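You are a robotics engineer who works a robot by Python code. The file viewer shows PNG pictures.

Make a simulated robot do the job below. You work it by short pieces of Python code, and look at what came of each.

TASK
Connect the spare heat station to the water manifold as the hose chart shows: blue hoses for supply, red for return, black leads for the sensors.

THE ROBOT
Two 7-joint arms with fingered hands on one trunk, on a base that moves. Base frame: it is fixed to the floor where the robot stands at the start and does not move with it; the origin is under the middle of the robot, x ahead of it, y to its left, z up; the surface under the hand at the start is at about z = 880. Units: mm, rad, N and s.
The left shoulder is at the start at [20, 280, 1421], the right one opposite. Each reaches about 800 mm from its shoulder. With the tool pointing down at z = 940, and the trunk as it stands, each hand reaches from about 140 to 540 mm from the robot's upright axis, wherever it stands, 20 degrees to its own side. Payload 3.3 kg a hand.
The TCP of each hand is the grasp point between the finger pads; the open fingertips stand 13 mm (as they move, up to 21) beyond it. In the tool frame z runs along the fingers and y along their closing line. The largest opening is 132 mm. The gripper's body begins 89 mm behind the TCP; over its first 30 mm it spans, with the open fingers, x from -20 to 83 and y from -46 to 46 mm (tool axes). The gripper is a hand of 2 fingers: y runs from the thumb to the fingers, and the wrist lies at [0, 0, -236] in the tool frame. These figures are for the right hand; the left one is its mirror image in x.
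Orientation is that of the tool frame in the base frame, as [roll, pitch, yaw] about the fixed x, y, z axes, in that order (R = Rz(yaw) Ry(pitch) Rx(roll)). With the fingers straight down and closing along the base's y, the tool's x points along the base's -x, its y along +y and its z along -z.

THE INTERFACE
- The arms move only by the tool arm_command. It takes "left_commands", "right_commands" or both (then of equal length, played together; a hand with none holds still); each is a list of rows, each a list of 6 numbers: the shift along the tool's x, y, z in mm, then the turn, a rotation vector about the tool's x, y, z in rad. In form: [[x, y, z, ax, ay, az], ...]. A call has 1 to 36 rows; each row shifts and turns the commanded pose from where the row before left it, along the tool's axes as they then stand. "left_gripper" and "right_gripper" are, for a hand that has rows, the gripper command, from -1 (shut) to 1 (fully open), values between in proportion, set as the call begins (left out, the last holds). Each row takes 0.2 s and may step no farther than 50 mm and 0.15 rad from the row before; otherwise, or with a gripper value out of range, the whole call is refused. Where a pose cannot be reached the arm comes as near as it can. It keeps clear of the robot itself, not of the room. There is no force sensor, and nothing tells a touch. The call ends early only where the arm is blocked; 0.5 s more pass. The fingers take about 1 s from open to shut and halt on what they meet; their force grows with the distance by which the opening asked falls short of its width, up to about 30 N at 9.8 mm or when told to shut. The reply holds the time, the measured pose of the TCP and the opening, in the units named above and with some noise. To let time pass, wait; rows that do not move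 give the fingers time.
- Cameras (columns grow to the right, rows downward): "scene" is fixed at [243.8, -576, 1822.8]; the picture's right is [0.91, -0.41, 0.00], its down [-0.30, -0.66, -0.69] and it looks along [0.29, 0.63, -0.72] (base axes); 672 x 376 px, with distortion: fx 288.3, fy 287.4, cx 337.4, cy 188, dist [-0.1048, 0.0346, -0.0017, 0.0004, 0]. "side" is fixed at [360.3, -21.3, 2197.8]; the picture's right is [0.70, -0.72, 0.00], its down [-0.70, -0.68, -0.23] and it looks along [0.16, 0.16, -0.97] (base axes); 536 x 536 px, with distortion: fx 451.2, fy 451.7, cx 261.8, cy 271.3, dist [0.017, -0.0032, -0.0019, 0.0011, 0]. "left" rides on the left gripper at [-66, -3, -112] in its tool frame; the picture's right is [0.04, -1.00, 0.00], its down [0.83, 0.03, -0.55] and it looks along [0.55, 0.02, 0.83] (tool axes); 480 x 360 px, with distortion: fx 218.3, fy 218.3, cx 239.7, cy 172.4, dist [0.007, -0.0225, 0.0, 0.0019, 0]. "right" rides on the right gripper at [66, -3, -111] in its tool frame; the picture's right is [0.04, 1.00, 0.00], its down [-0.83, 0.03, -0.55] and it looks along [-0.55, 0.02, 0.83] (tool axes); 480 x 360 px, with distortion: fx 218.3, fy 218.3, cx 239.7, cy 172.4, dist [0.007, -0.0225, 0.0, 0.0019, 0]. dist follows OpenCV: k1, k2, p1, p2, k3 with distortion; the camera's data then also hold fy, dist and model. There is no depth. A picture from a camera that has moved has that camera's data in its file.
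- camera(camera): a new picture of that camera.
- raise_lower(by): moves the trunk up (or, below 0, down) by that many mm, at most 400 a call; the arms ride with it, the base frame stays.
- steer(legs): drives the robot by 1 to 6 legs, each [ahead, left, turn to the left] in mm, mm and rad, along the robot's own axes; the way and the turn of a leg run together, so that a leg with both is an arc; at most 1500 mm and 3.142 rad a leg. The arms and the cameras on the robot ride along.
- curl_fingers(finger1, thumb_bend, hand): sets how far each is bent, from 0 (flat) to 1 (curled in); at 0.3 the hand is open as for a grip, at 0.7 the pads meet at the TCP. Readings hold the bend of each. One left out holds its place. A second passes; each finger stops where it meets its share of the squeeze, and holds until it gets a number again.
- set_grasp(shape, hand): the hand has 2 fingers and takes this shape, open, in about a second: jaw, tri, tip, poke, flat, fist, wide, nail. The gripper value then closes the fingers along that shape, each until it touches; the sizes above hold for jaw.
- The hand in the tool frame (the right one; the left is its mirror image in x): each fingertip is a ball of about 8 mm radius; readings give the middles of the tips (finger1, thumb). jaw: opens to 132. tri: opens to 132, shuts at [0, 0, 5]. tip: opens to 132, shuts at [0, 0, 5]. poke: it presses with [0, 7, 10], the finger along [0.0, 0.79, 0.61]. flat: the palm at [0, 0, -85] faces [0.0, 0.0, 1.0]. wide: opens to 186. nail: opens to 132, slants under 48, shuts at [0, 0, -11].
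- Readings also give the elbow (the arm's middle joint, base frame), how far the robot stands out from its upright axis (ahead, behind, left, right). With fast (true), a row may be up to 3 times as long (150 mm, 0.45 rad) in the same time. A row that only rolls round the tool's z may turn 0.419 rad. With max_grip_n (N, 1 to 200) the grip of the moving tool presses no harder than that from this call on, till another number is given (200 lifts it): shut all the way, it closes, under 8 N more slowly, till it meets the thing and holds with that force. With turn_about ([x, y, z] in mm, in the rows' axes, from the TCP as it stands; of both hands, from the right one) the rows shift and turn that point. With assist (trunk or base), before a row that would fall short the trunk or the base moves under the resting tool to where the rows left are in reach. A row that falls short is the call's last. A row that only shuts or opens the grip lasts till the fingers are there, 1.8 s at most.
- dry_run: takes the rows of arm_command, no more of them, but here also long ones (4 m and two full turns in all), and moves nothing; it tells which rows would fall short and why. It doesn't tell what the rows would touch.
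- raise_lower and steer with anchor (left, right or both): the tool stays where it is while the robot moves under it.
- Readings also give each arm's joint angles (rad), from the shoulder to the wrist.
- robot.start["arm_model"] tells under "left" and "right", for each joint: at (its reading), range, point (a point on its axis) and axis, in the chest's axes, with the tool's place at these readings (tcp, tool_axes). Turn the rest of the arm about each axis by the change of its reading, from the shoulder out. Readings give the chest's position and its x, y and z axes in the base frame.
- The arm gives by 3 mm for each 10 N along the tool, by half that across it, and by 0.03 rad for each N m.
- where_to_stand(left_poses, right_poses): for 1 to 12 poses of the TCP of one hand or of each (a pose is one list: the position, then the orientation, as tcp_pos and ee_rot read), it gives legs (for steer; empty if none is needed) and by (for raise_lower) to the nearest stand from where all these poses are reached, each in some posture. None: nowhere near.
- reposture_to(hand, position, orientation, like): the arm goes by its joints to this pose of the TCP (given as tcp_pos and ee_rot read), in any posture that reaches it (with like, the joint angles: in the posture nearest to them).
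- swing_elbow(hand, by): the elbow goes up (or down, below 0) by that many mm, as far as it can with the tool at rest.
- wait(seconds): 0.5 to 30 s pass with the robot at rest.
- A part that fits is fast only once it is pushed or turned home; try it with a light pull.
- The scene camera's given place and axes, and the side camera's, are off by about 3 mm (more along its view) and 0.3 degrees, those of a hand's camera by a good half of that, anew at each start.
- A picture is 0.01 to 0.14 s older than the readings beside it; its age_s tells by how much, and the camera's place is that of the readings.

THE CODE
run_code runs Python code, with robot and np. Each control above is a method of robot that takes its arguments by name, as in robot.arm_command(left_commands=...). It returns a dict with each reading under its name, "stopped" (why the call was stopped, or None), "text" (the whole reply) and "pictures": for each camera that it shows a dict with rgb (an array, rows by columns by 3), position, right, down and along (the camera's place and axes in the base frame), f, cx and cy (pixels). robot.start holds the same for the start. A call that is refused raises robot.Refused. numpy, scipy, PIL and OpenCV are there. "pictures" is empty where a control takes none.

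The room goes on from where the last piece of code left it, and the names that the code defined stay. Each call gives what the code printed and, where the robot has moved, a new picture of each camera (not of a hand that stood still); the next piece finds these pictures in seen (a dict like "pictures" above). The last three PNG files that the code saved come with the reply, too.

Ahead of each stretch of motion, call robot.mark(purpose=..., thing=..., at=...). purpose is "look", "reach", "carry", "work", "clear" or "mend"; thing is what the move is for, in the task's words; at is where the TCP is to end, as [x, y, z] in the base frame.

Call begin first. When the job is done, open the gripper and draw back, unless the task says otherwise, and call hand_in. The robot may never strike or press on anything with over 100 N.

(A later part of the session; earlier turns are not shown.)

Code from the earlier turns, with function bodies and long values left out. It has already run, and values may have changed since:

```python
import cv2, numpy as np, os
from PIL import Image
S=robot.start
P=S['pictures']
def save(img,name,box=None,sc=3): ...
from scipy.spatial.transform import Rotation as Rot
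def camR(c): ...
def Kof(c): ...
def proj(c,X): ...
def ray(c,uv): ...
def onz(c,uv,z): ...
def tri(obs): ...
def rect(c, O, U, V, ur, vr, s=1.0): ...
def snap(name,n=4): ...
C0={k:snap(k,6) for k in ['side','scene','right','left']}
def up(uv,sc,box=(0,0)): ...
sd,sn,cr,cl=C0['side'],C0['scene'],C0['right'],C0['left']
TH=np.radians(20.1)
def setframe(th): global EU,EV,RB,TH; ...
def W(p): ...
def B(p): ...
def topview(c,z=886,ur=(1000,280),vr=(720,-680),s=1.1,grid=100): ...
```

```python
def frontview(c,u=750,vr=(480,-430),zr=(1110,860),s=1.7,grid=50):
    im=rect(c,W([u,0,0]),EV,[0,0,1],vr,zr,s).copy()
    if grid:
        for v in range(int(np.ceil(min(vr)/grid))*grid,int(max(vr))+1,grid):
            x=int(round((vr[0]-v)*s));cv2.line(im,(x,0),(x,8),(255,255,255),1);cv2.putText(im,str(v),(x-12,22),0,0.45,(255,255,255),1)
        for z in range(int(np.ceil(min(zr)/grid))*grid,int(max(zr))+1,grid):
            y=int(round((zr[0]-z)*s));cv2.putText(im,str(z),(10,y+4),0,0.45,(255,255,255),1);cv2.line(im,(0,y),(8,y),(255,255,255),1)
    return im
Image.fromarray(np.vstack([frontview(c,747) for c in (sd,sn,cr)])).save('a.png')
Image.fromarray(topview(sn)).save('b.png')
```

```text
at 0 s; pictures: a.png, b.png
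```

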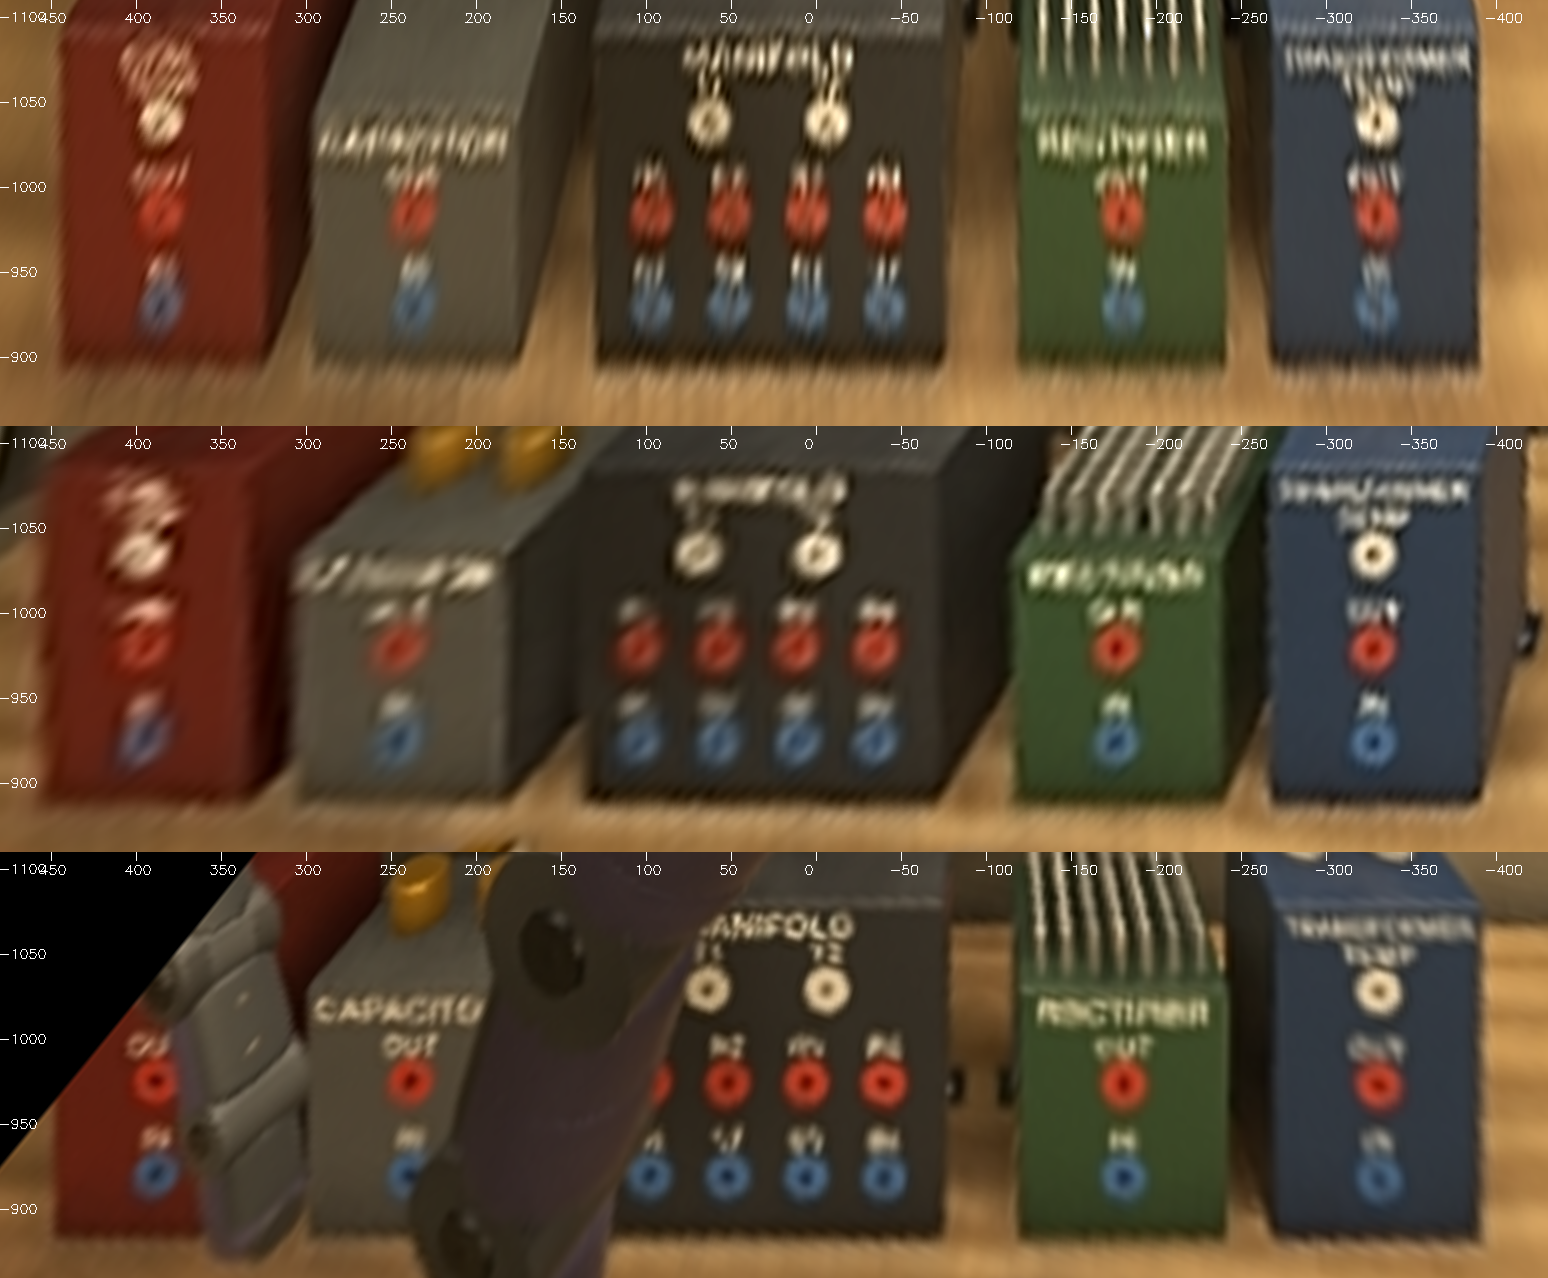

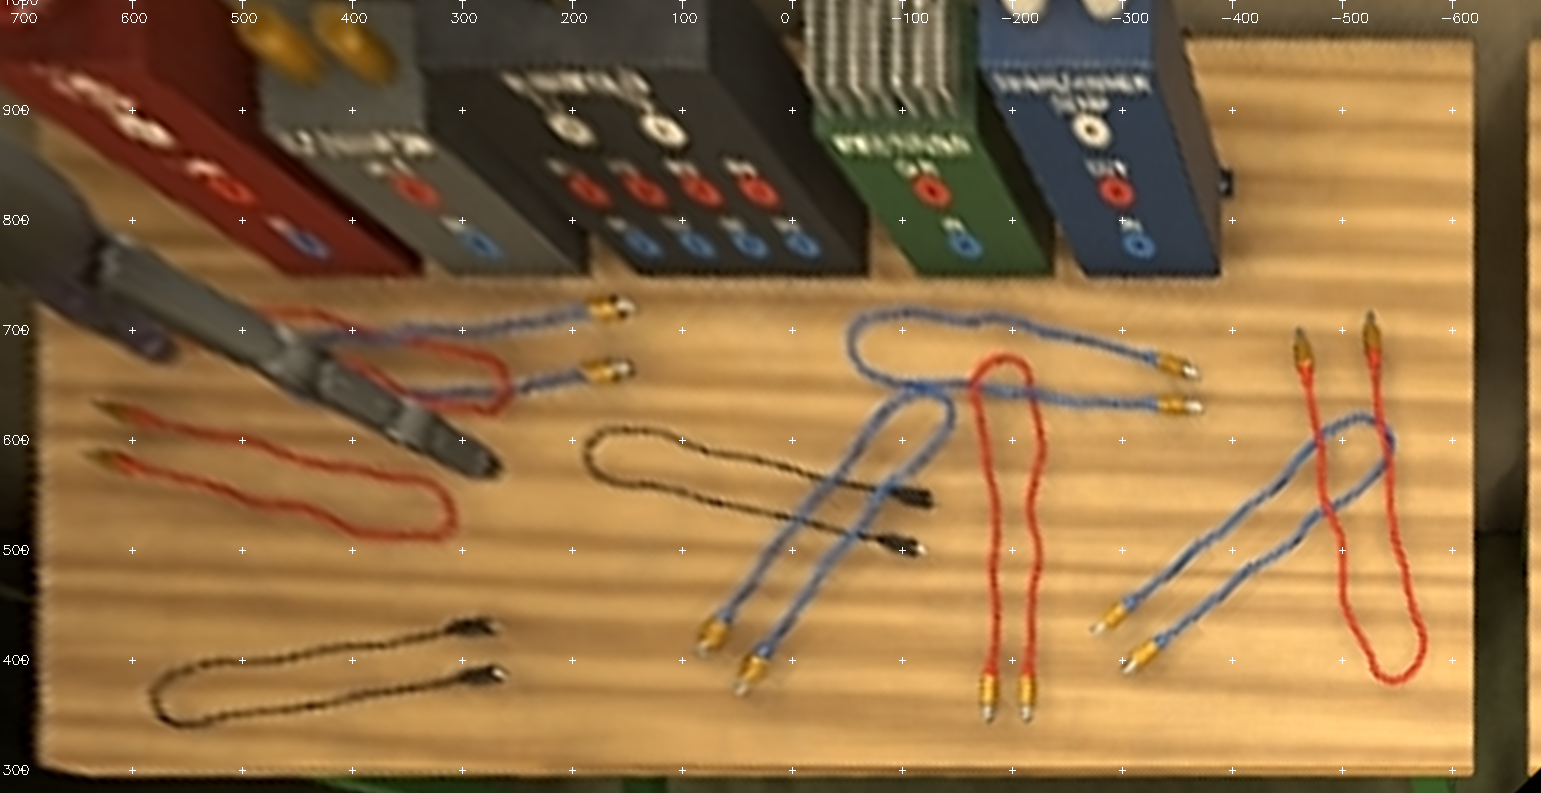

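```python
save(sn['rgb'],'a.png',(100,150,420,376),4)
save(sd['rgb'],'b.png',(0,300,330,536),4)
def toolR(hand,psi,alpha):
    # psi: heading of the pin in the bench frame; alpha: forward lean of the fingers; camera trails behind
    a=TH+psi
    f=np.array([np.cos(a),np.sin(a),0]);up_=np.array([0,0,1.])
    z=f*np.sin(alpha)-up_*np.cos(alpha)
    x=-f*np.cos(alpha)-up_*np.sin(alpha)
    if hand=='left': x=-x
    return np.array([x,np.cross(z,x),z]).T
def pose6(p,R): return list(map(float,p))+list(map(float,Rot.from_matrix(R).as_euler('xyz')))
al=np.radians(30)
L=[pose6(W([730,v,z]),toolR('left',0,al)) for v,z in [(389,918),(389,1028),(6,918),(98,973)]]
Rr=[pose6(W([730,v,z]),toolR('right',0,al)) for v,z in [(-331,918),(-331,1028),(52,918),(-40,973)]]
r=robot.where_to_stand(left_poses=L,right_poses=Rr);print(r['text'])
```

```text
legs: None
by: None
at 0 s; pictures: scene, side, a.png, b.png
```

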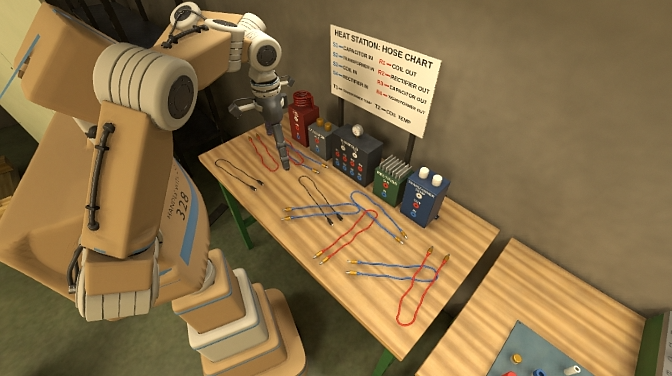

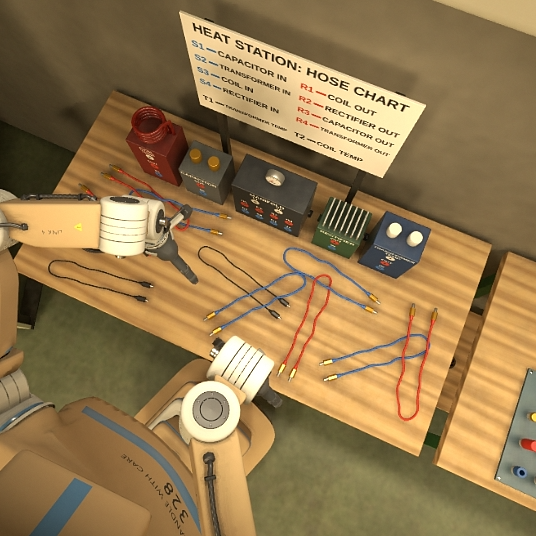

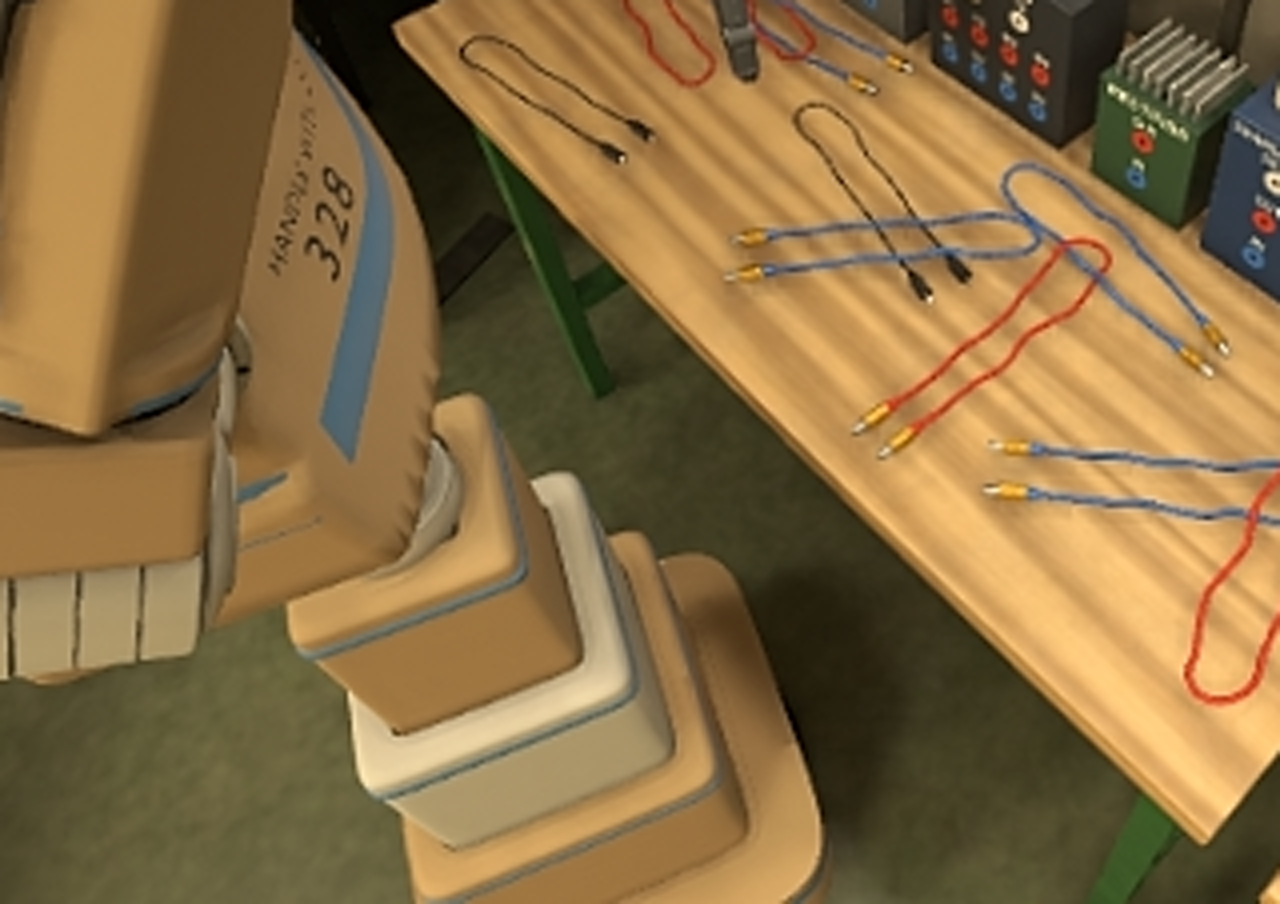

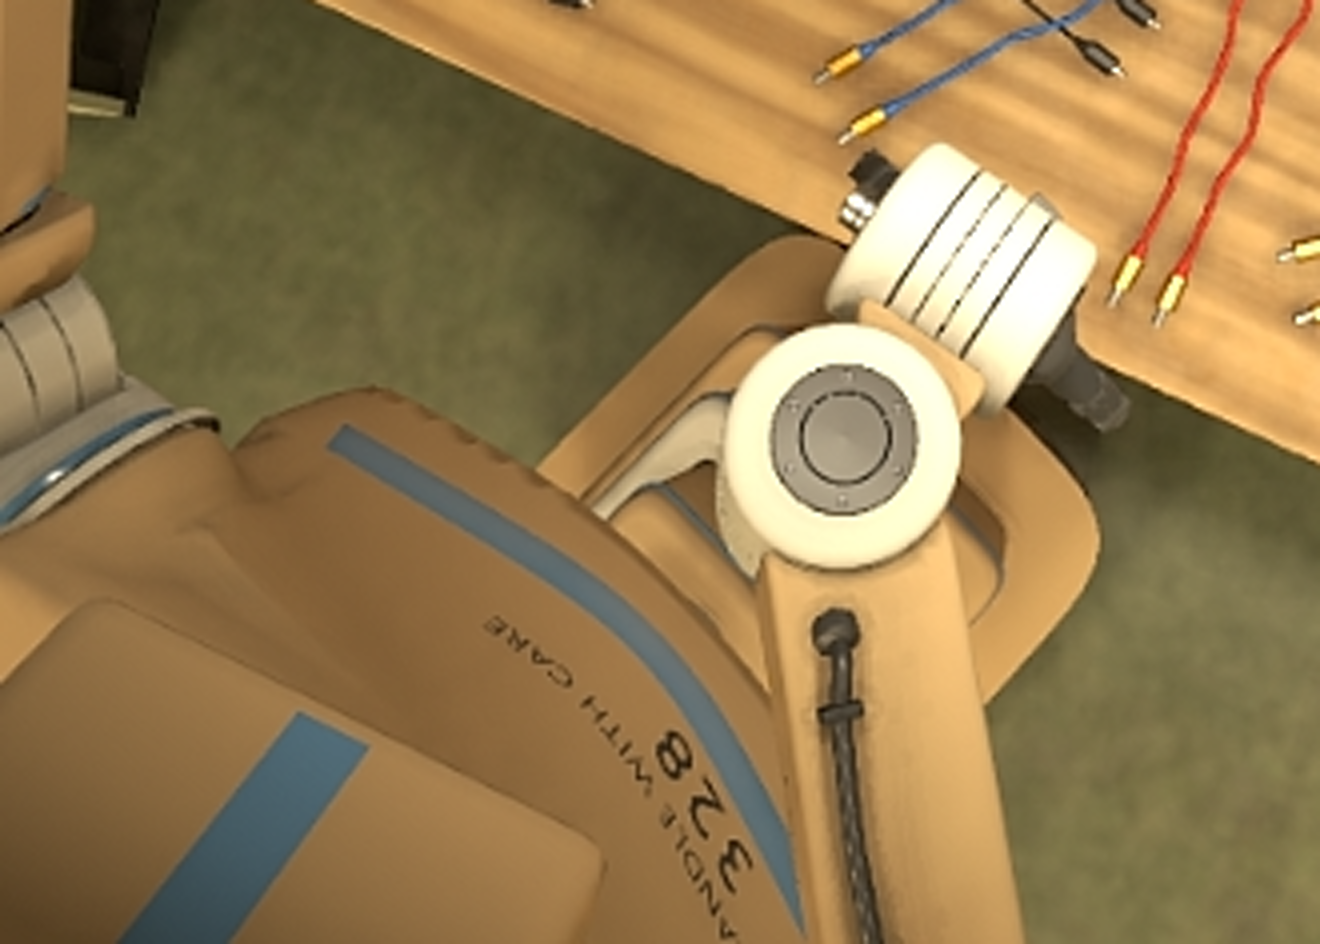

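```python
for nm,fl,fr,br in [('top',(486,405),(527,570),(300,652)),('mid',(578,485),(637,695),(375,795)),('low',(648,545),(722,788),(430,905))]:
    for z in range(200,1000,50):
        a,b,c_=[onz(sn,up(p,4,(100,150)),z) for p in (fl,fr,br)]
        m=(a+c_)/2
        if abs(m[1])<40: print(nm,z,a,b,c_,m)
for z in (100,150,200,250,300): print('base',z,onz(sn,up((725,565),4,(100,150)),z),onz(sn,up((822,850),4,(100,150)),z))
AM=S['arm_model']
def rodr(a,t):
    K=np.array([[0,-a[2],a[1]],[a[2],0,-a[0]],[-a[1],a[0],0]]);return np.eye(3)+np.sin(t)*K+(1-np.cos(t))*K@K
MD={}
for h in AM:
    m=AM[h];ax=np.array(m['axis']);ax/=np.linalg.norm(ax,axis=1)[:,None]
    Rt=np.array(m['tool_axes']).T;u_,s_,vt=np.linalg.svd(Rt)
    MD[h]=dict(at=np.array(m['at']),rng=np.array(m['range']),pt=np.array(m['point']),ax=ax,tcp=np.array(m['tcp']),R=u_@vt)
def fk(h,q,jac=False):
    m=MD[h];R=np.eye(3);t=np.zeros(3);pts=[];axs=[]
    for i in range(7):
        pts.append(R@m['pt'][i]+t);axs.append(R@m['ax'][i])
        Ri=rodr(m['ax'][i],q[i]-m['at'][i]);ti=m['pt'][i]-Ri@m['pt'][i]
        t=R@ti+t;R=R@Ri
    p=R@m['tcp']+t;Rt=R@m['R'];pts=np.array(pts);axs=np.array(axs)
    if jac: return p,Rt,np.vstack([np.cross(axs,p-pts).T,axs.T]),pts
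    return p,Rt,pts
for h in MD:
    p,R,pts=fk(h,np.zeros(7));print(h,p,'\n',R,'\n',pts)
    print(fk(h,np.zeros(7),True)[2][3:].T)
```

```text
top 900 [ 79.27 108.9  900.  ] [ 83.61 -68.66 900.  ] [-104.33  -66.65  900.  ] [-12.53  21.13 900.  ]
top 950 [ 88.19  71.79 950.  ] [ 92.29 -96.14 950.  ] [-85.47 -94.25 950.  ] [  1.36 -11.23 950.  ]
mid 650 [113.7  146.79 650.  ] [ 115.54 -106.27  650.  ] [-142.02 -101.23  650.  ] [-14.16  22.78 650.  ]
mid 700 [119.25 115.97 700.  ] [ 121.01 -126.3   700.  ] [-125.57 -121.47  700.  ] [ -3.16  -2.75 700.  ]
mid 750 [124.8   85.16 750.  ] [ 126.48 -146.32  750.  ] [-109.12 -141.71  750.  ] [  7.84 -28.28 750.  ]
low 350 [148.5  204.21 350.  ] [ 147.14 -133.37  350.  ] [-197.06 -124.78  350.  ] [-24.28  39.72 350.  ]
low 400 [151.73 177.73 400.  ] [ 150.42 -148.4   400.  ] [-182.09 -140.09  400.  ] [-15.18  18.82 400.  ]
low 450 [154.97 151.24 450.  ] [ 153.7  -163.42  450.  ] [-167.12 -155.41  450.  ] [ -6.08  -2.09 450.  ]
low 500 [158.21 124.75 500.  ] [ 156.98 -178.45  500.  ] [-152.16 -170.73  500.  ] [  3.02 -22.99 500.  ]
base 100 [234.8  255.64 100.  ] [ 229.8 -188.3  100. ]
base 150 [235.06 231.5  150.  ] [ 230.21 -199.55  150.  ]
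base 200 [235.33 207.37 200.  ] [ 230.61 -210.8   200.  ]
base 250 [235.59 183.23 250.  ] [ 231.02 -222.05  250.  ]
base 300 [235.85 159.09 300.  ] [ 231.43 -233.31  300.  ]
left [  17.89  279.25 -795.02] 
 [[ 0.  1.  0.]
 [ 1. -0.  0.]
 [ 0.  0. -1.]] 
 [[  15.1   211.9     1.3 ]
 [  15.1   278.      1.41]
 [  15.42  278.14  -85.96]
 [  44.49  278.44 -289.73]
 [  16.93  278.79 -487.86]
 [  17.18  278.9  -558.62]
 [  17.29  278.95 -613.62]]
[[ 0. -1. -0.]
 [ 1. -0.  0.]
 [-0. -0.  1.]
 [-0. -1. -0.]
 [ 1. -0.  0.]
 [-0. -1. -0.]
 [-0. -0.  1.]]
right [  17.84 -281.14 -795.93] 
 [[ 0.  1.  0.]
 [ 1. -0.  0.]
 [ 0.  0. -1.]] 
 [[  15.1  -216.4     0.6 ]
 [  15.1  -282.5     0.49]
 [  15.42 -282.31  -86.93]
 [  44.4  -281.91 -290.67]
 [  16.86 -281.59 -488.76]
 [  17.03 -281.54 -559.53]
 [  17.19 -281.43 -614.53]]
[[ 0. -1. -0.]
 [-1.  0. -0.]
 [ 0.  0. -1.]
 [-0. -1. -0.]
 [-1.  0. -0.]
 [-0. -1. -0.]
 [ 0.  0. -1.]]
at 0 s; pictures: none, as the robot has not moved
```

```python
def ik(h,p,R,q0,it=60,center=0.15):
    m=MD[h];lo,hi=m['rng'].T;q=np.clip(np.array(q0,float),lo,hi);mid=(lo+hi)/2;half=(hi-lo)/2
    for k in range(it):
        pp,RR,J,_=fk(h,q,True)
        e=np.r_[(p-pp)/300,Rot.from_matrix(R@RR.T).as_rotvec()];J=J.copy();J[:3]/=300
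        Ji=J.T@np.linalg.inv(J@J.T+1e-3*np.eye(6))
        g=-center*((q-mid)/half)**5 if k<it-8 else np.zeros(7)
        dq=Ji@e+(np.eye(7)-Ji@J)@g
        n=np.abs(dq).max()
        if n>0.4:dq*=0.4/n
        q=np.clip(q+dq,lo,hi)
        if center==0 and np.linalg.norm(e)<1e-4:break
    pp,RR,_=fk(h,q)
    err=np.linalg.norm(p-pp)+300*np.linalg.norm(Rot.from_matrix(R@RR.T).as_rotvec())
    return q,err,np.minimum(q-lo,hi-q).min()
def tochest(stand,p,R):
    bu,bv,hz,yaw=stand
    Rc=Rot.from_euler('z',TH+yaw).as_matrix();c=W([bu,bv,hz])+Rc@np.array([9,0,0])
    return Rc.T@(p-c),Rc.T@R
rs=np.random.RandomState(0)
def best(h,stand,pb,psi,al,n=5,seeds=None):
    p,R=tochest(stand,W(pb),toolR(h,psi,al));lo,hi=MD[h]['rng'].T;out=[]
    sds=list(seeds) if seeds is not None else []
    for j7 in (-1.6,1.6):
        sds.append([1.6,0.3,-1.5,1.2,-0.8,0.5,j7]);sds.append([0.8,0.4,-0.3,1.0,0,-0.8,j7])
    for q0 in sds:
        q,e,mg=ik(h,p,R,q0,35)
        if e<3: out.append((mg,q))
    out.sort(key=lambda a:-a[0]);return out[0] if out else (None,None)
for z in (1000,1100,1200,1300): print(z,onz(sd,up((600,515),4,(0,300)),z),onz(sd,up((700,610),4,(0,300)),z), onz(sn,up((437,330),4,(100,150)),z))
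import time
t0=time.time()
for st in [(120,30,1420,0),(120,30,1300,0),(120,30,1200,0),(150,30,1330,0)]:
    for a_ in (30,):
        print(st,a_)
        for v in (-331,-180,-40,52,98):
            mg,q=best('right',st,[740,v,918],0,np.radians(a_));print('  ',v,mg,q)
print(time.time()-t0)
```

```text
1000 [  70.87   91.98 1000.  ] [  76.16    5.95 1000.  ] [  69.23  129.74 1000.  ]
1100 [  95.03   82.52 1100.  ] [  99.88    3.67 1100.  ] [  90.44   43.96 1100.  ]
1200 [ 119.2    73.07 1200.  ] [ 123.6    1.4 1200. ] [ 111.66  -41.81 1200.  ]
1300 [ 143.36   63.61 1300.  ] [ 147.32   -0.88 1300.  ] [ 132.88 -127.58 1300.  ]
(120, 30, 1420, 0) 30
   -331 None None
   -180 None None
   -40 None None
   52 None None
   98 None None
(120, 30, 1300, 0) 30
   -331 0.7011023616085175 [ 1.37  0.54 -1.74  0.88 -0.76 -0.14  0.34]
   -180 0.6117120171401558 [ 1.39  0.22 -1.76  0.85 -0.85 -0.29  0.59]
   -40 0.19624033937193655 [ 1.09 -0.21 -0.79  0.45 -0.47 -0.95 -0.41]
   52 None None
   98 None None
(120, 30, 1200, 0) 30
   -331 0.4986319802027822 [ 1.62  0.61 -1.78  1.05 -0.97 -0.11  0.46]
   -180 0.4262553051797069 [ 1.64  0.27 -1.81  1.03 -1.04 -0.2   0.76]
   -40 0.2357319030130725 [ 1.33 -0.17 -0.86  0.52 -0.99 -0.97  0.07]
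   52 None None
   98 None None
(150, 30, 1330, 0) 30
   -331 0.75661157814795 [ 1.3   0.63 -1.72  1.06 -0.71 -0.25  0.36]
   -180 0.6463067151235332 [ 1.32  0.3  -1.74  1.03 -0.82 -0.42  0.63]
   -40 0.29356422061452625 [ 1.01 -0.11 -0.97  0.67 -0.61 -0.95 -0.12]
   52 None None
   98 None None
0.9906110763549805
at 0 s; pictures: none, as the robot has not moved
```

```python
PORT={'S1':(98,918),'S2':(52,918),'S3':(6,918),'S4':(-40,918),'R1':(98,973),'R2':(52,973),'R3':(6,973),'R4':(-40,973),'T1':(64,1028),'T2':(-6,1028),
 'coil_in':(389,918),'coil_out':(389,973),'coil_t':(389,1028),'cap_in':(239,918),'cap_out':(239,973),'rect_in':(-180,918),'rect_out':(-180,973),'tr_in':(-331,918),'tr_out':(-331,973),'tr_t':(-331,1028)}
PL={'B1':(690,161,-83),'B2':(650,-351,-100),'B3':(410,45,150),'B4':(424,-311,128),'RA':(708,540,87),'RB':(605,598,78),'RC':(372,-203,180),'RD':(686,-500,5),'K1':(526,-113,-100),'K2':(410,273,-85)}
bvs=list(range(-300,451,75))
for hz in (1320,):
  for h in ('left','right'):
    print(h,hz,'      ',' '.join('%9d'%b for b in bvs))
    for k,(u,v,ps) in PL.items():
        row=[]
        for bv in bvs:
            mg,q=best(h,(165,bv,hz,0),[u,v,892],np.radians(ps),np.radians(30))
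            row.append('    -    ' if mg is None else '%.2f/%+.1f'%(mg,q[6]))
        print('%-16s'%k,' '.join(row))
    for k in ('coil_in','coil_t','cap_in','S1','S2','S3','S4','T1','rect_in','tr_in','tr_t'):
        v,z=PORT[k];row=[]
        for bv in bvs:
            mg,q=best(h,(165,bv,hz,0),[738,v,z+4],0,np.radians(30))
            row.append('    -    ' if mg is None else '%.2f/%+.1f'%(mg,q[6]))
        print('%-16s'%k,' '.join(row))
```

```text
left 1320             -300      -225      -150       -75         0        75       150       225       300       375       450
B1                   -         -     0.26/+2.4 0.45/-0.8 0.52/-0.7 0.46/-0.6 0.21/-0.3     -         -         -         -    
B2                   -         -         -         -         -         -         -         -         -         -         -    
B3               0.20/-2.5 0.23/-2.3 0.25/-2.2 0.20/-2.2     -         -         -         -         -         -         -    
B4                   -         -         -         -         -         -         -         -         -         -         -    
RA                   -         -         -         -         -     0.17/+0.1 0.35/+0.0     -         -         -         -    
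RB                   -         -         -     0.77/-1.1 0.64/-1.1 0.45/-1.0 0.27/-0.7 0.15/+0.7 0.09/+0.7 0.07/+0.8 0.13/-0.2
RC               0.32/-1.7 0.21/-1.7     -         -         -         -         -         -         -         -         -    
RD                   -         -         -         -         -         -         -         -         -         -         -    
K1               0.68/-0.9 0.70/-0.7 0.70/-0.6 0.50/-0.7 0.23/-0.8     -         -         -         -         -         -    
K2               0.49/-1.8 0.59/-1.5 0.71/-1.3 0.59/-1.1 0.43/-0.9 0.35/-0.7 0.36/-0.5 0.44/-0.3 0.59/-0.1 0.42/-0.2 0.16/-0.3
coil_in              -         -     0.57/-1.5 0.79/+0.2 0.74/+0.3 0.68/+0.5 0.62/+0.7 0.56/+0.8 0.43/+0.3 0.17/-0.1     -    
coil_t               -     0.36/-1.9 0.60/-1.4 0.53/+0.3 0.49/+0.5 0.44/+0.7 0.40/+0.9 0.37/+1.0 0.33/+1.1 0.17/+0.3     -    
cap_in           0.57/-1.5 0.79/+0.2 0.74/+0.3 0.68/+0.5 0.62/+0.7 0.56/+0.8 0.43/+0.3 0.17/-0.1     -         -         -    
S1               0.75/+0.3 0.69/+0.5 0.63/+0.6 0.57/+0.8 0.46/+0.3 0.21/-0.1     -         -         -         -         -    
S2               0.72/+0.4 0.65/+0.6 0.59/+0.7 0.54/+0.2 0.31/+0.0     -         -         -         -         -         -    
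S3               0.68/+0.5 0.61/+0.7 0.56/+0.8 0.40/+0.3 0.14/-0.2     -         -         -         -         -         -    
S4               0.64/+0.6 0.58/+0.8 0.50/+0.3 0.25/-0.0     -         -         -         -         -         -         -    
T1               0.48/+0.6 0.43/+0.8 0.39/+0.9 0.36/+1.1 0.32/+1.1 0.09/+0.2     -         -         -         -         -    
rect_in          0.52/+0.3 0.29/-0.0     -         -         -         -         -         -         -         -         -    
tr_in                -         -         -         -         -         -         -         -         -         -         -    
tr_t             0.03/-0.0     -         -         -         -         -         -         -         -         -         -    
right 1320             -300      -225      -150       -75         0        75       150       225       300       375       450
B1                   -         -         -         -         -         -         -         -         -         -     0.39/+0.9
B2                   -         -         -     0.34/+1.1 0.35/+1.2 0.46/-0.5 0.47/+0.9 0.34/-0.1     -         -         -    
B3                   -         -         -         -     0.23/-1.4 0.46/-1.2 0.51/-1.3 0.50/-1.4 0.42/-1.6 0.34/-1.9 0.28/-2.2
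B4               0.58/-0.8 0.62/-1.0 0.58/-1.1 0.52/-1.3 0.45/-1.6 0.37/-1.8 0.30/-2.1 0.06/-2.4     -         -         -    
RA                   -         -         -         -         -         -         -         -         -         -         -    
RB                   -         -         -         -         -         -         -         -         -         -         -    
RC                   -     0.01/-1.7 0.30/-1.6 0.32/-1.7 0.29/-1.8 0.25/-2.0 0.20/-2.2 0.16/-2.5 0.15/-2.8     -     0.04/+1.2
RD               0.64/+0.7 0.73/+0.5 0.81/+0.4 0.86/+0.2 0.89/+0.0 0.70/-0.1     -         -         -         -         -    
K1                   -         -         -         -         -         -         -     0.00/+3.0 0.02/+2.8 0.06/+0.6 0.21/+0.7
K2                   -         -         -         -         -         -         -         -         -         -     0.05/-2.7
coil_in              -         -         -         -         -         -         -         -         -     0.01/-0.5 0.33/+0.0
coil_t               -         -         -         -         -         -         -         -         -     0.07/+0.1 0.30/+1.1
cap_in               -         -         -         -         -         -         -     0.01/-0.5 0.33/+0.0 0.54/+0.2 0.59/+0.7
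S1                   -         -         -         -         -         -     0.30/-0.0 0.53/+0.1 0.58/+0.7 0.65/+0.6 0.71/+0.4
S2                   -         -         -         -         -     0.19/-0.1 0.45/+0.3 0.56/+0.8 0.62/+0.7 0.69/+0.5 0.74/+0.3
S3                   -         -         -         -     0.06/-0.3 0.35/+0.0 0.54/+0.8 0.60/+0.7 0.66/+0.6 0.72/+0.4 0.77/+0.2
S4                   -         -         -         -     0.25/-0.0 0.50/+0.3 0.57/+0.8 0.63/+0.6 0.70/+0.5 0.75/+0.3 0.79/+0.1
T1                   -         -         -         -         -     0.15/+0.3 0.33/+1.1 0.36/+1.0 0.39/+0.9 0.44/+0.7 0.48/+0.5
rect_in              -         -     0.22/-0.1 0.47/+0.3 0.57/+0.8 0.63/+0.6 0.69/+0.5 0.75/+0.3 0.79/+0.1 0.48/-1.6     -    
tr_in            0.22/-0.1 0.47/+0.3 0.57/+0.8 0.63/+0.6 0.69/+0.5 0.75/+0.3 0.79/+0.1 0.48/-1.6     -         -         -    
tr_t             0.21/+0.4 0.34/+1.1 0.37/+1.0 0.41/+0.9 0.45/+0.7 0.49/+0.5 0.53/+0.2 0.62/-1.4 0.28/-2.1     -         -
at 0 s; pictures: none, as the robot has not moved
```

```python
tasks=[('B3a',[425,63,890],152),('B3b',[393,28,890],148),('S3',[738,6,921],0),('coil',[738,389,921],0),('B1b',[663,163,890],-83),('S1',[738,98,921],0),('cap',[738,239,921],0)]
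for hz in (1260,1320,1370):
  for bv in (-60,-110):
    print(hz,bv)
    for nm,p,ps in tasks:
        mg,q=best('left',(165,bv,hz,0),p,np.radians(ps),np.radians(30));print('   ',nm,None if mg is None else round(mg,2),q)
```

```text
1260 -60
    B3a 0.24 [ 1.67 -0.16 -2.22  1.43 -1.19  0.65 -2.12]
    B3b 0.13 [ 1.66 -0.27 -2.17  1.46 -1.19  0.63 -2.04]
    S3 0.35 [ 1.11 -0.05 -0.91  0.91 -1.09 -1.08  0.3 ]
    coil 0.64 [ 1.45  0.88 -1.71  1.17 -0.83 -0.12  0.27]
    B1b 0.62 [ 1.49  0.57 -1.94  1.09 -0.8   0.52 -0.76]
    S1 0.43 [ 1.51  0.24 -1.79  1.23 -1.03 -0.41  0.94]
    cap 0.53 [ 1.49  0.63 -1.74  1.37 -0.93 -0.36  0.66]
1260 -110
    B3a 0.27 [ 1.69 -0.   -2.22  1.58 -1.2   0.57 -2.15]
    B3b 0.28 [ 1.67 -0.1  -2.17  1.64 -1.18  0.54 -2.04]
    S3 0.41 [ 1.51  0.1  -1.79  1.11 -1.05 -0.4   0.97]
    coil 0.67 [ 0.76  0.36  0.53  1.   -0.8  -1.32 -1.4 ]
    B1b 0.58 [ 1.5   0.62 -1.98  1.   -0.82  0.62 -0.88]
    S1 0.46 [ 1.51  0.39 -1.78  1.32 -1.   -0.41  0.86]
    cap 0.57 [ 1.47  0.74 -1.73  1.34 -0.89 -0.3   0.53]
1320 -60
    B3a 0.19 [ 1.49 -0.21 -2.27  1.22 -1.21  0.57 -2.23]
    B3b 0.09 [ 1.47 -0.31 -2.23  1.25 -1.22  0.54 -2.16]
    S3 0.35 [ 0.99 -0.05 -0.97  0.85 -0.76 -1.04  0.04]
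    coil 0.78 [ 1.3   0.82 -1.7   1.04 -0.68 -0.11  0.21]
    B1b 0.6 [ 1.35  0.48 -1.96  0.9  -0.71  0.55 -0.83]
    S1 0.56 [ 1.35  0.22 -1.75  1.1  -0.9  -0.48  0.78]
    cap 0.67 [ 1.33  0.6  -1.72  1.25 -0.79 -0.4   0.54]
1320 -110
    B3a 0.25 [ 1.5  -0.04 -2.25  1.38 -1.21  0.48 -2.25]
    B3b 0.25 [ 1.48 -0.14 -2.21  1.45 -1.22  0.44 -2.15]
    S3 0.52 [ 1.07  0.11 -1.15  0.97 -0.94 -0.88  0.32]
    coil 0.8 [ 1.29  0.82 -1.71  0.85 -0.66  0.04  0.09]
    B1b 0.55 [ 1.35  0.52 -2.02  0.8  -0.72  0.68 -0.92]
    S1 0.6 [ 1.34  0.37 -1.74  1.19 -0.87 -0.47  0.72]
    cap 0.72 [ 1.32  0.7  -1.71  1.22 -0.75 -0.32  0.43]
1370 -60
    B3a 0.12 [ 1.32 -0.28 -2.35  0.98 -1.21  0.56 -2.35]
    B3b 0.03 [ 1.29 -0.37 -2.31  1.   -1.24  0.51 -2.3 ]
    S3 0.3 [ 0.92 -0.1  -1.    0.69 -0.49 -0.94 -0.19]
    coil 0.82 [ 1.18  0.72 -1.7   0.86 -0.57 -0.05  0.15]
    B1b 0.53 [ 1.22  0.35 -2.03  0.62 -0.61  0.67 -0.86]
    S1 0.6 [ 1.    0.2  -1.23  0.94 -0.75 -0.77  0.19]
    cap 0.8 [ 1.21  0.54 -1.72  1.1  -0.66 -0.38  0.44]
1370 -110
    B3a 0.25 [ 1.35 -0.09 -2.28  1.16 -1.22  0.43 -2.37]
    B3b 0.22 [ 1.32 -0.18 -2.24  1.23 -1.23  0.38 -2.28]
    S3 0.48 [ 1.01  0.07 -1.24  0.83 -0.73 -0.79  0.19]
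    coil 0.57 [ 1.17  0.69 -1.74  0.61 -0.55  0.15  0.06]
    B1b 0.44 [ 1.21  0.37 -2.13  0.49 -0.55  0.83 -0.89]
    S1 0.72 [ 0.89  0.32 -1.03  1.04 -0.74 -0.82  0.01]
    cap 0.84 [ 1.2   0.63 -1.71  1.07 -0.62 -0.3   0.34]
at 0 s; pictures: none, as the robot has not moved
```

```python
ST={}
def upd(r):
    global ST
    ST={k:v for k,v in r.items() if k not in('pictures',)}
    if r.get('stopped'): print('STOPPED:',r['stopped'])
    return r
upd(S)
def tcp(h): return np.array(ST[h+'_tcp_pos'],float),Rot.from_euler('xyz',ST[h+'_ee_rot']).as_matrix()
def R0(h,al):
    z=np.array([np.sin(al),0,-np.cos(al)]);x=np.array([-np.cos(al),0,-np.sin(al)])
    if h=='left':x=-x
    return np.array([x,np.cross(z,x),z]).T
def parR(h,ps,al,rho=0):
    return Rot.from_euler('ZX',[TH+np.radians(ps),np.radians(rho)]).as_matrix()@R0(h,np.radians(al))
def par(h,near=None):
    p,R=tcp(h);M=RB.T@R@R0(h,0).T
    ps,rho,b=Rot.from_matrix(M).as_euler('ZXY',degrees=True)
    if near is not None: ps+=360*np.round((near-ps)/360)
    return np.r_[B(p),ps,-b,rho]
def stand():
    x,y,hd=ST['robot x, y, heading'];return np.r_[B([x,y,0])[:2],np.degrees(hd-TH)]
def legto(bu,bv,yaw=0):
    x,y,hd=ST['robot x, y, heading'];t=W([bu,bv,0])[:2]-[x,y]
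    d=np.array([[np.cos(hd),np.sin(hd)],[-np.sin(hd),np.cos(hd)]])@t;th=TH+np.radians(yaw)-hd
    if abs(th)>1e-3:
        V=np.array([[np.sin(th),-(1-np.cos(th))],[1-np.cos(th),np.sin(th)]])/th;d=np.linalg.solve(V,d)
    return [float(d[0]),float(d[1]),float(th)]
def show():
    print('t',ST['t'],'stand',stand(),'chest',ST['chest position'])
    for h in('left','right'): print(h,par(h),'w',ST[h+'_grip_width'],'q',np.array(ST[h+'_joint angles']),'tips',ST[h+'_fingertips'])
show()
robot.mark(purpose='reach',thing='blue hose',at=W([425,63,890]).tolist())
lg=legto(160,-110);print(lg)
r=upd(robot.steer(legs=[lg]));show()
if not r['stopped']:
    r=upd(robot.raise_lower(by=-100));print(r['text']);show()
```

```text
t 0.0 stand [ -2.77   3.78 -20.33] chest [5.0, 2.3, 1419.7]
left [ 480.43  140.45 1264.3   159.93   -0.      0.03] w 131.9 q [ 2.23  0.58 -2.02  1.67 -1.46  0.53 -2.15] tips [[0.3, 73.6, 5.0], [-0.4, -75.3, 4.9]]
right [ 326.94 -116.02 1369.6   -20.07   -0.17   -0.03] w 132.1 q [ 2.64 -0.29 -2.2   1.29 -0.81  1.23  1.75] tips [[-0.3, 73.7, 4.9], [0.1, -73.9, 4.9]]
[181.24331185550048, -83.70960741597739, 0.3548111796508603]
t 2.1 stand [ 162.09 -112.56    0.58] chest [193.5, -46.9, 1420.0]
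left [ 561.11  185.46 1264.9  -179.67    0.06    0.15] w 131.9 q [ 2.23  0.59 -2.02  1.68 -1.46  0.53 -2.15] tips [[0.3, 73.6, 5.0], [-0.4, -75.3, 4.9]]
right [ 505.31 -106.97 1371.8     0.33    0.     -0.09] w 132.1 q [ 2.65 -0.29 -2.19  1.29 -0.81  1.23  1.75] tips [[-0.3, 73.7, 4.9], [0.1, -73.9, 4.9]]
t: 3.9
left_tcp_pos: [464.5, 366.6, 1165.1]
left_ee_rot: [-3.139, -0.001, -2.787]
left_grip_width: 131.9
left_shape: jaw
left_bend: [0.3, 0.3]
left_fingertips: [[0.3, 73.6, 5.0], [-0.4, -75.3, 4.9]]
left_joint angles: [2.239, 0.586, -2.023, 1.676, -1.463, 0.529, -2.149]
left_elbow: [262.2, 423.0, 1469.0]
right_tcp_pos: [513.2, 71.8, 1271.3]
right_ee_rot: [-3.14, -0.002, -2.785]
right_grip_width: 132.1
right_shape: jaw
right_bend: [0.3, 0.3]
right_fingertips: [[-0.3, 73.7, 4.9], [0.1, -73.9, 4.9]]
right_joint angles: [2.655, -0.286, -2.196, 1.295, -0.803, 1.232, 1.751]
right_elbow: [405.6, -158.6, 1552.1]
trunk travel left (down, up): [-602.0, 159.0]
robot x, y, heading: [190.5, -50.1, 0.359]
stands out: [493.0, 308.0, 495.0, 343.0]
chest position: [195.0, -46.9, 1319.2]
chest axes: [[0.9377, 0.3474, -0.008], [-0.3474, 0.9377, -0.0015], [0.007, 0.0042, 1.0]]
t 3.9 stand [ 161.68 -112.52    0.47] chest [195.0, -46.9, 1319.2]
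left [ 562.19  184.64 1165.1  -179.78    0.06    0.15] w 131.9 q [ 2.24  0.59 -2.02  1.68 -1.46  0.53 -2.15] tips [[0.3, 73.6, 5.0], [-0.4, -75.3, 4.9]]
right [ 506.62 -108.94 1271.3     0.33   -0.11   -0.09] w 132.1 q [ 2.65 -0.29 -2.2   1.29 -0.8   1.23  1.75] tips [[-0.3, 73.7, 4.9], [0.1, -73.9, 4.9]]
at 4 s; pictures: scene, right, left, side
```

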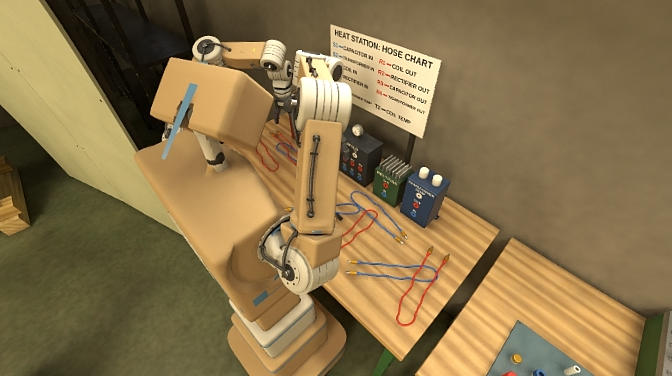

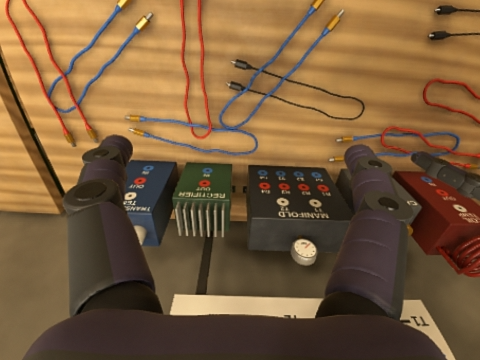

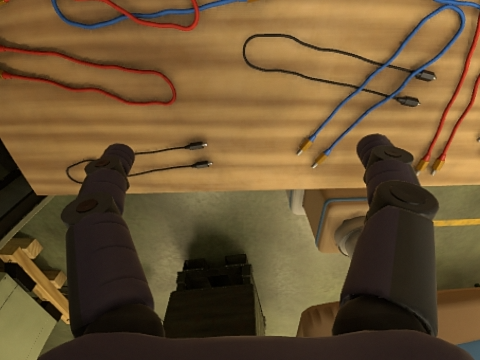

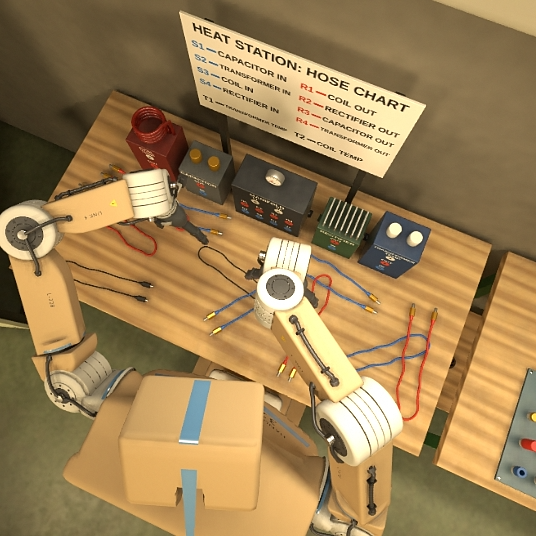

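```python
C1={k:snap(k,5) for k in ['right','left']}
Image.fromarray(topview(C1['right'],ur=(800,280))).save('a.png')
Image.fromarray(topview(C1['left'],ur=(800,280))).save('b.png')
Image.fromarray(frontview(C1['right'],747)).save('c.png')
r=robot.camera(camera='left');print(r['text'])
```

```text
taken
at 4 s; pictures: a.png, b.png, c.png
```

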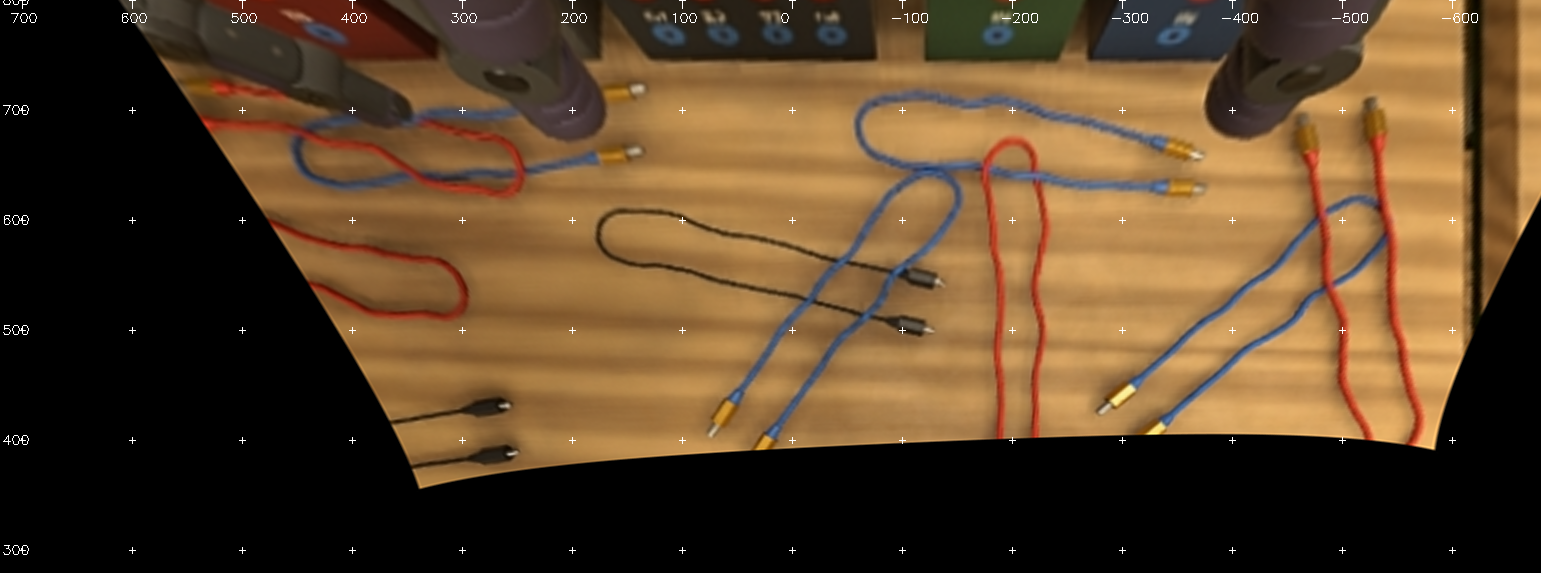

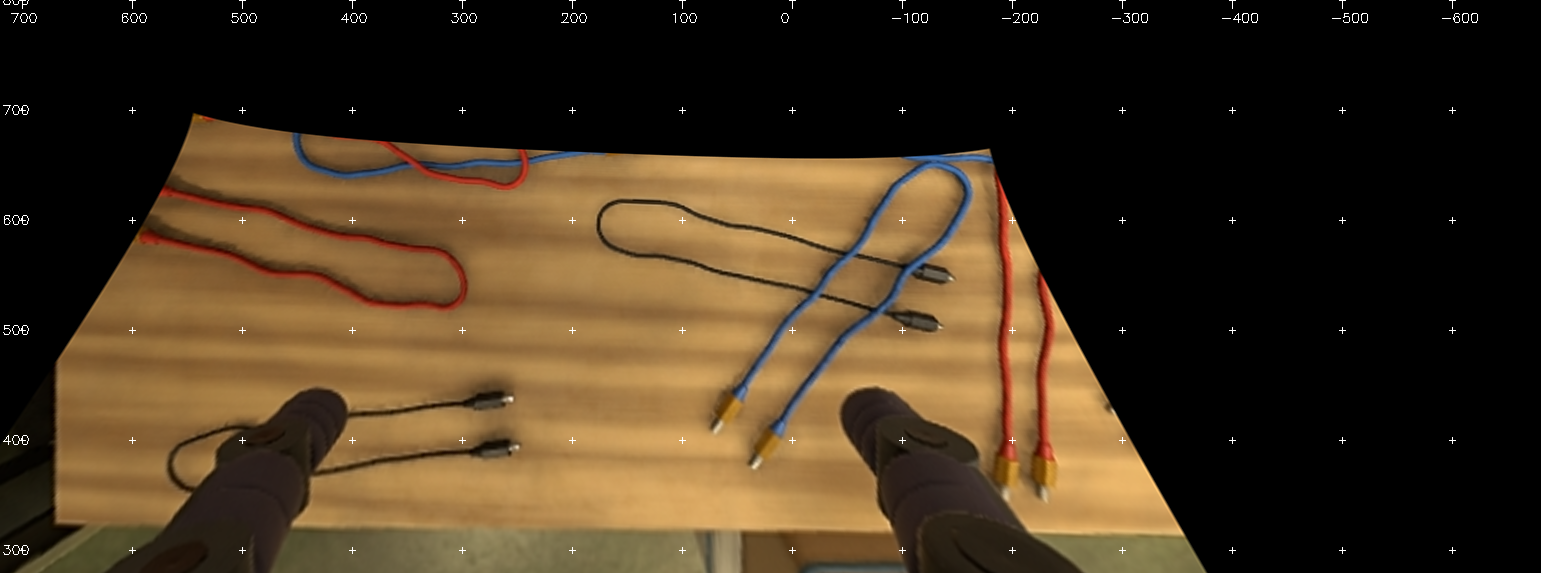

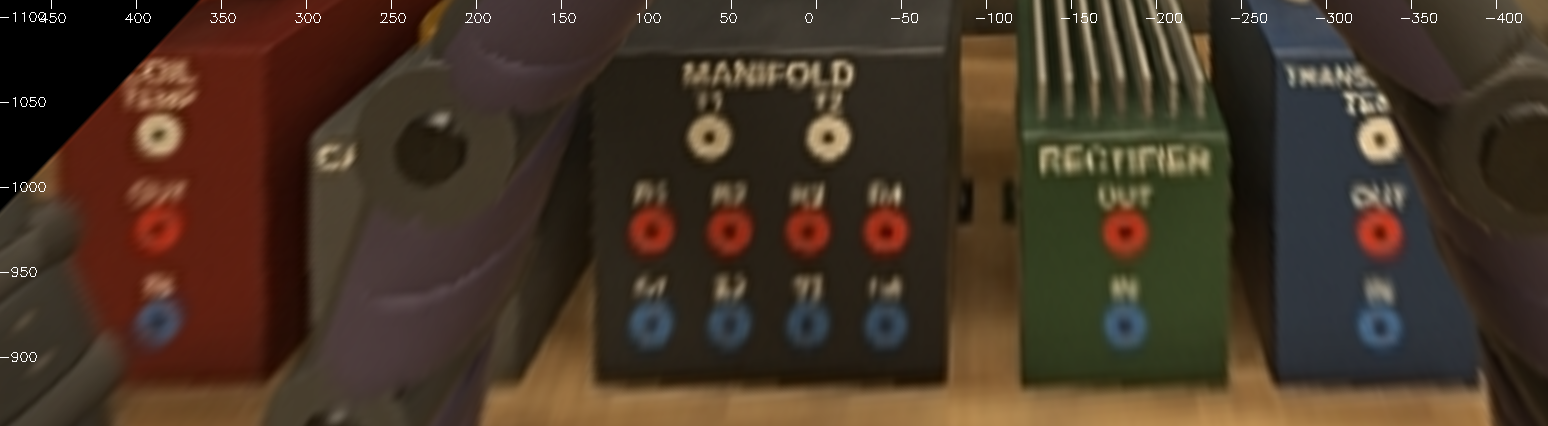

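```python
def crop(c,box,sc,marks=(),circles=(),gain=1.0,gamma=1.0,flip=False):
    x0,y0,x1,y1=box
    a=cv2.resize(np.ascontiguousarray(c['rgb'][y0:y1,x0:x1]),None,fx=sc,fy=sc,interpolation=cv2.INTER_CUBIC)
    a=np.clip(255*(a/255.)**gamma*gain,0,255).astype(np.uint8)
    f=lambda uv:(np.asarray(uv)-[x0,y0]+0.5)*sc-0.5
    for m in marks:
        p=f(proj(c,m));cv2.drawMarker(a,tuple(np.round(p).astype(int)),(0,255,0),cv2.MARKER_CROSS,11,1)
    for pts in circles:
        p=f(proj(c,pts));cv2.polylines(a,[np.round(p*16).astype(np.int32)],False,(0,255,0),1,cv2.LINE_AA,4)
    return a[::-1,::-1].copy() if flip else a
def ring(cen,n,r,k=40):
    n=np.array(n,float);n/=np.linalg.norm(n);a=np.cross(n,[0.1,0.2,1]);a/=np.linalg.norm(a);b=np.cross(n,a);t=np.linspace(0,2*np.pi,k+1)
    return cen+r*(np.cos(t)[:,None]*a+np.sin(t)[:,None]*b)
ims=[]
for h in('left','right'):
    p,R=tcp(h);c=C1[h];T=[p+R@np.array(t) for t in ST[h+'_fingertips']]
    print(h,R.T@(c['position']-p),'\n',np.round(camR(c)@R,4).tolist())
    cs=[ring(t,t-c['position'],8) for t in T]
    ims.append(np.hstack([crop(c,b,8,T,cs,gamma=0.7) for b in[(70,120,160,200),(330,120,420,200)]]))
Image.fromarray(np.vstack(ims)).save('a.png')
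```

```text
left [ -66.19   -3.51 -112.36] 
 [[0.0418, -0.9991, 0.0004], [0.8323, 0.0346, -0.5532], [0.5527, 0.0235, 0.833]]
right [  65.3    -2.41 -113.37] 
 [[0.0397, 0.9992, 0.0004], [-0.8317, 0.0332, -0.5542], [-0.5538, 0.0217, 0.8324]]
at 4 s; pictures: a.png
```

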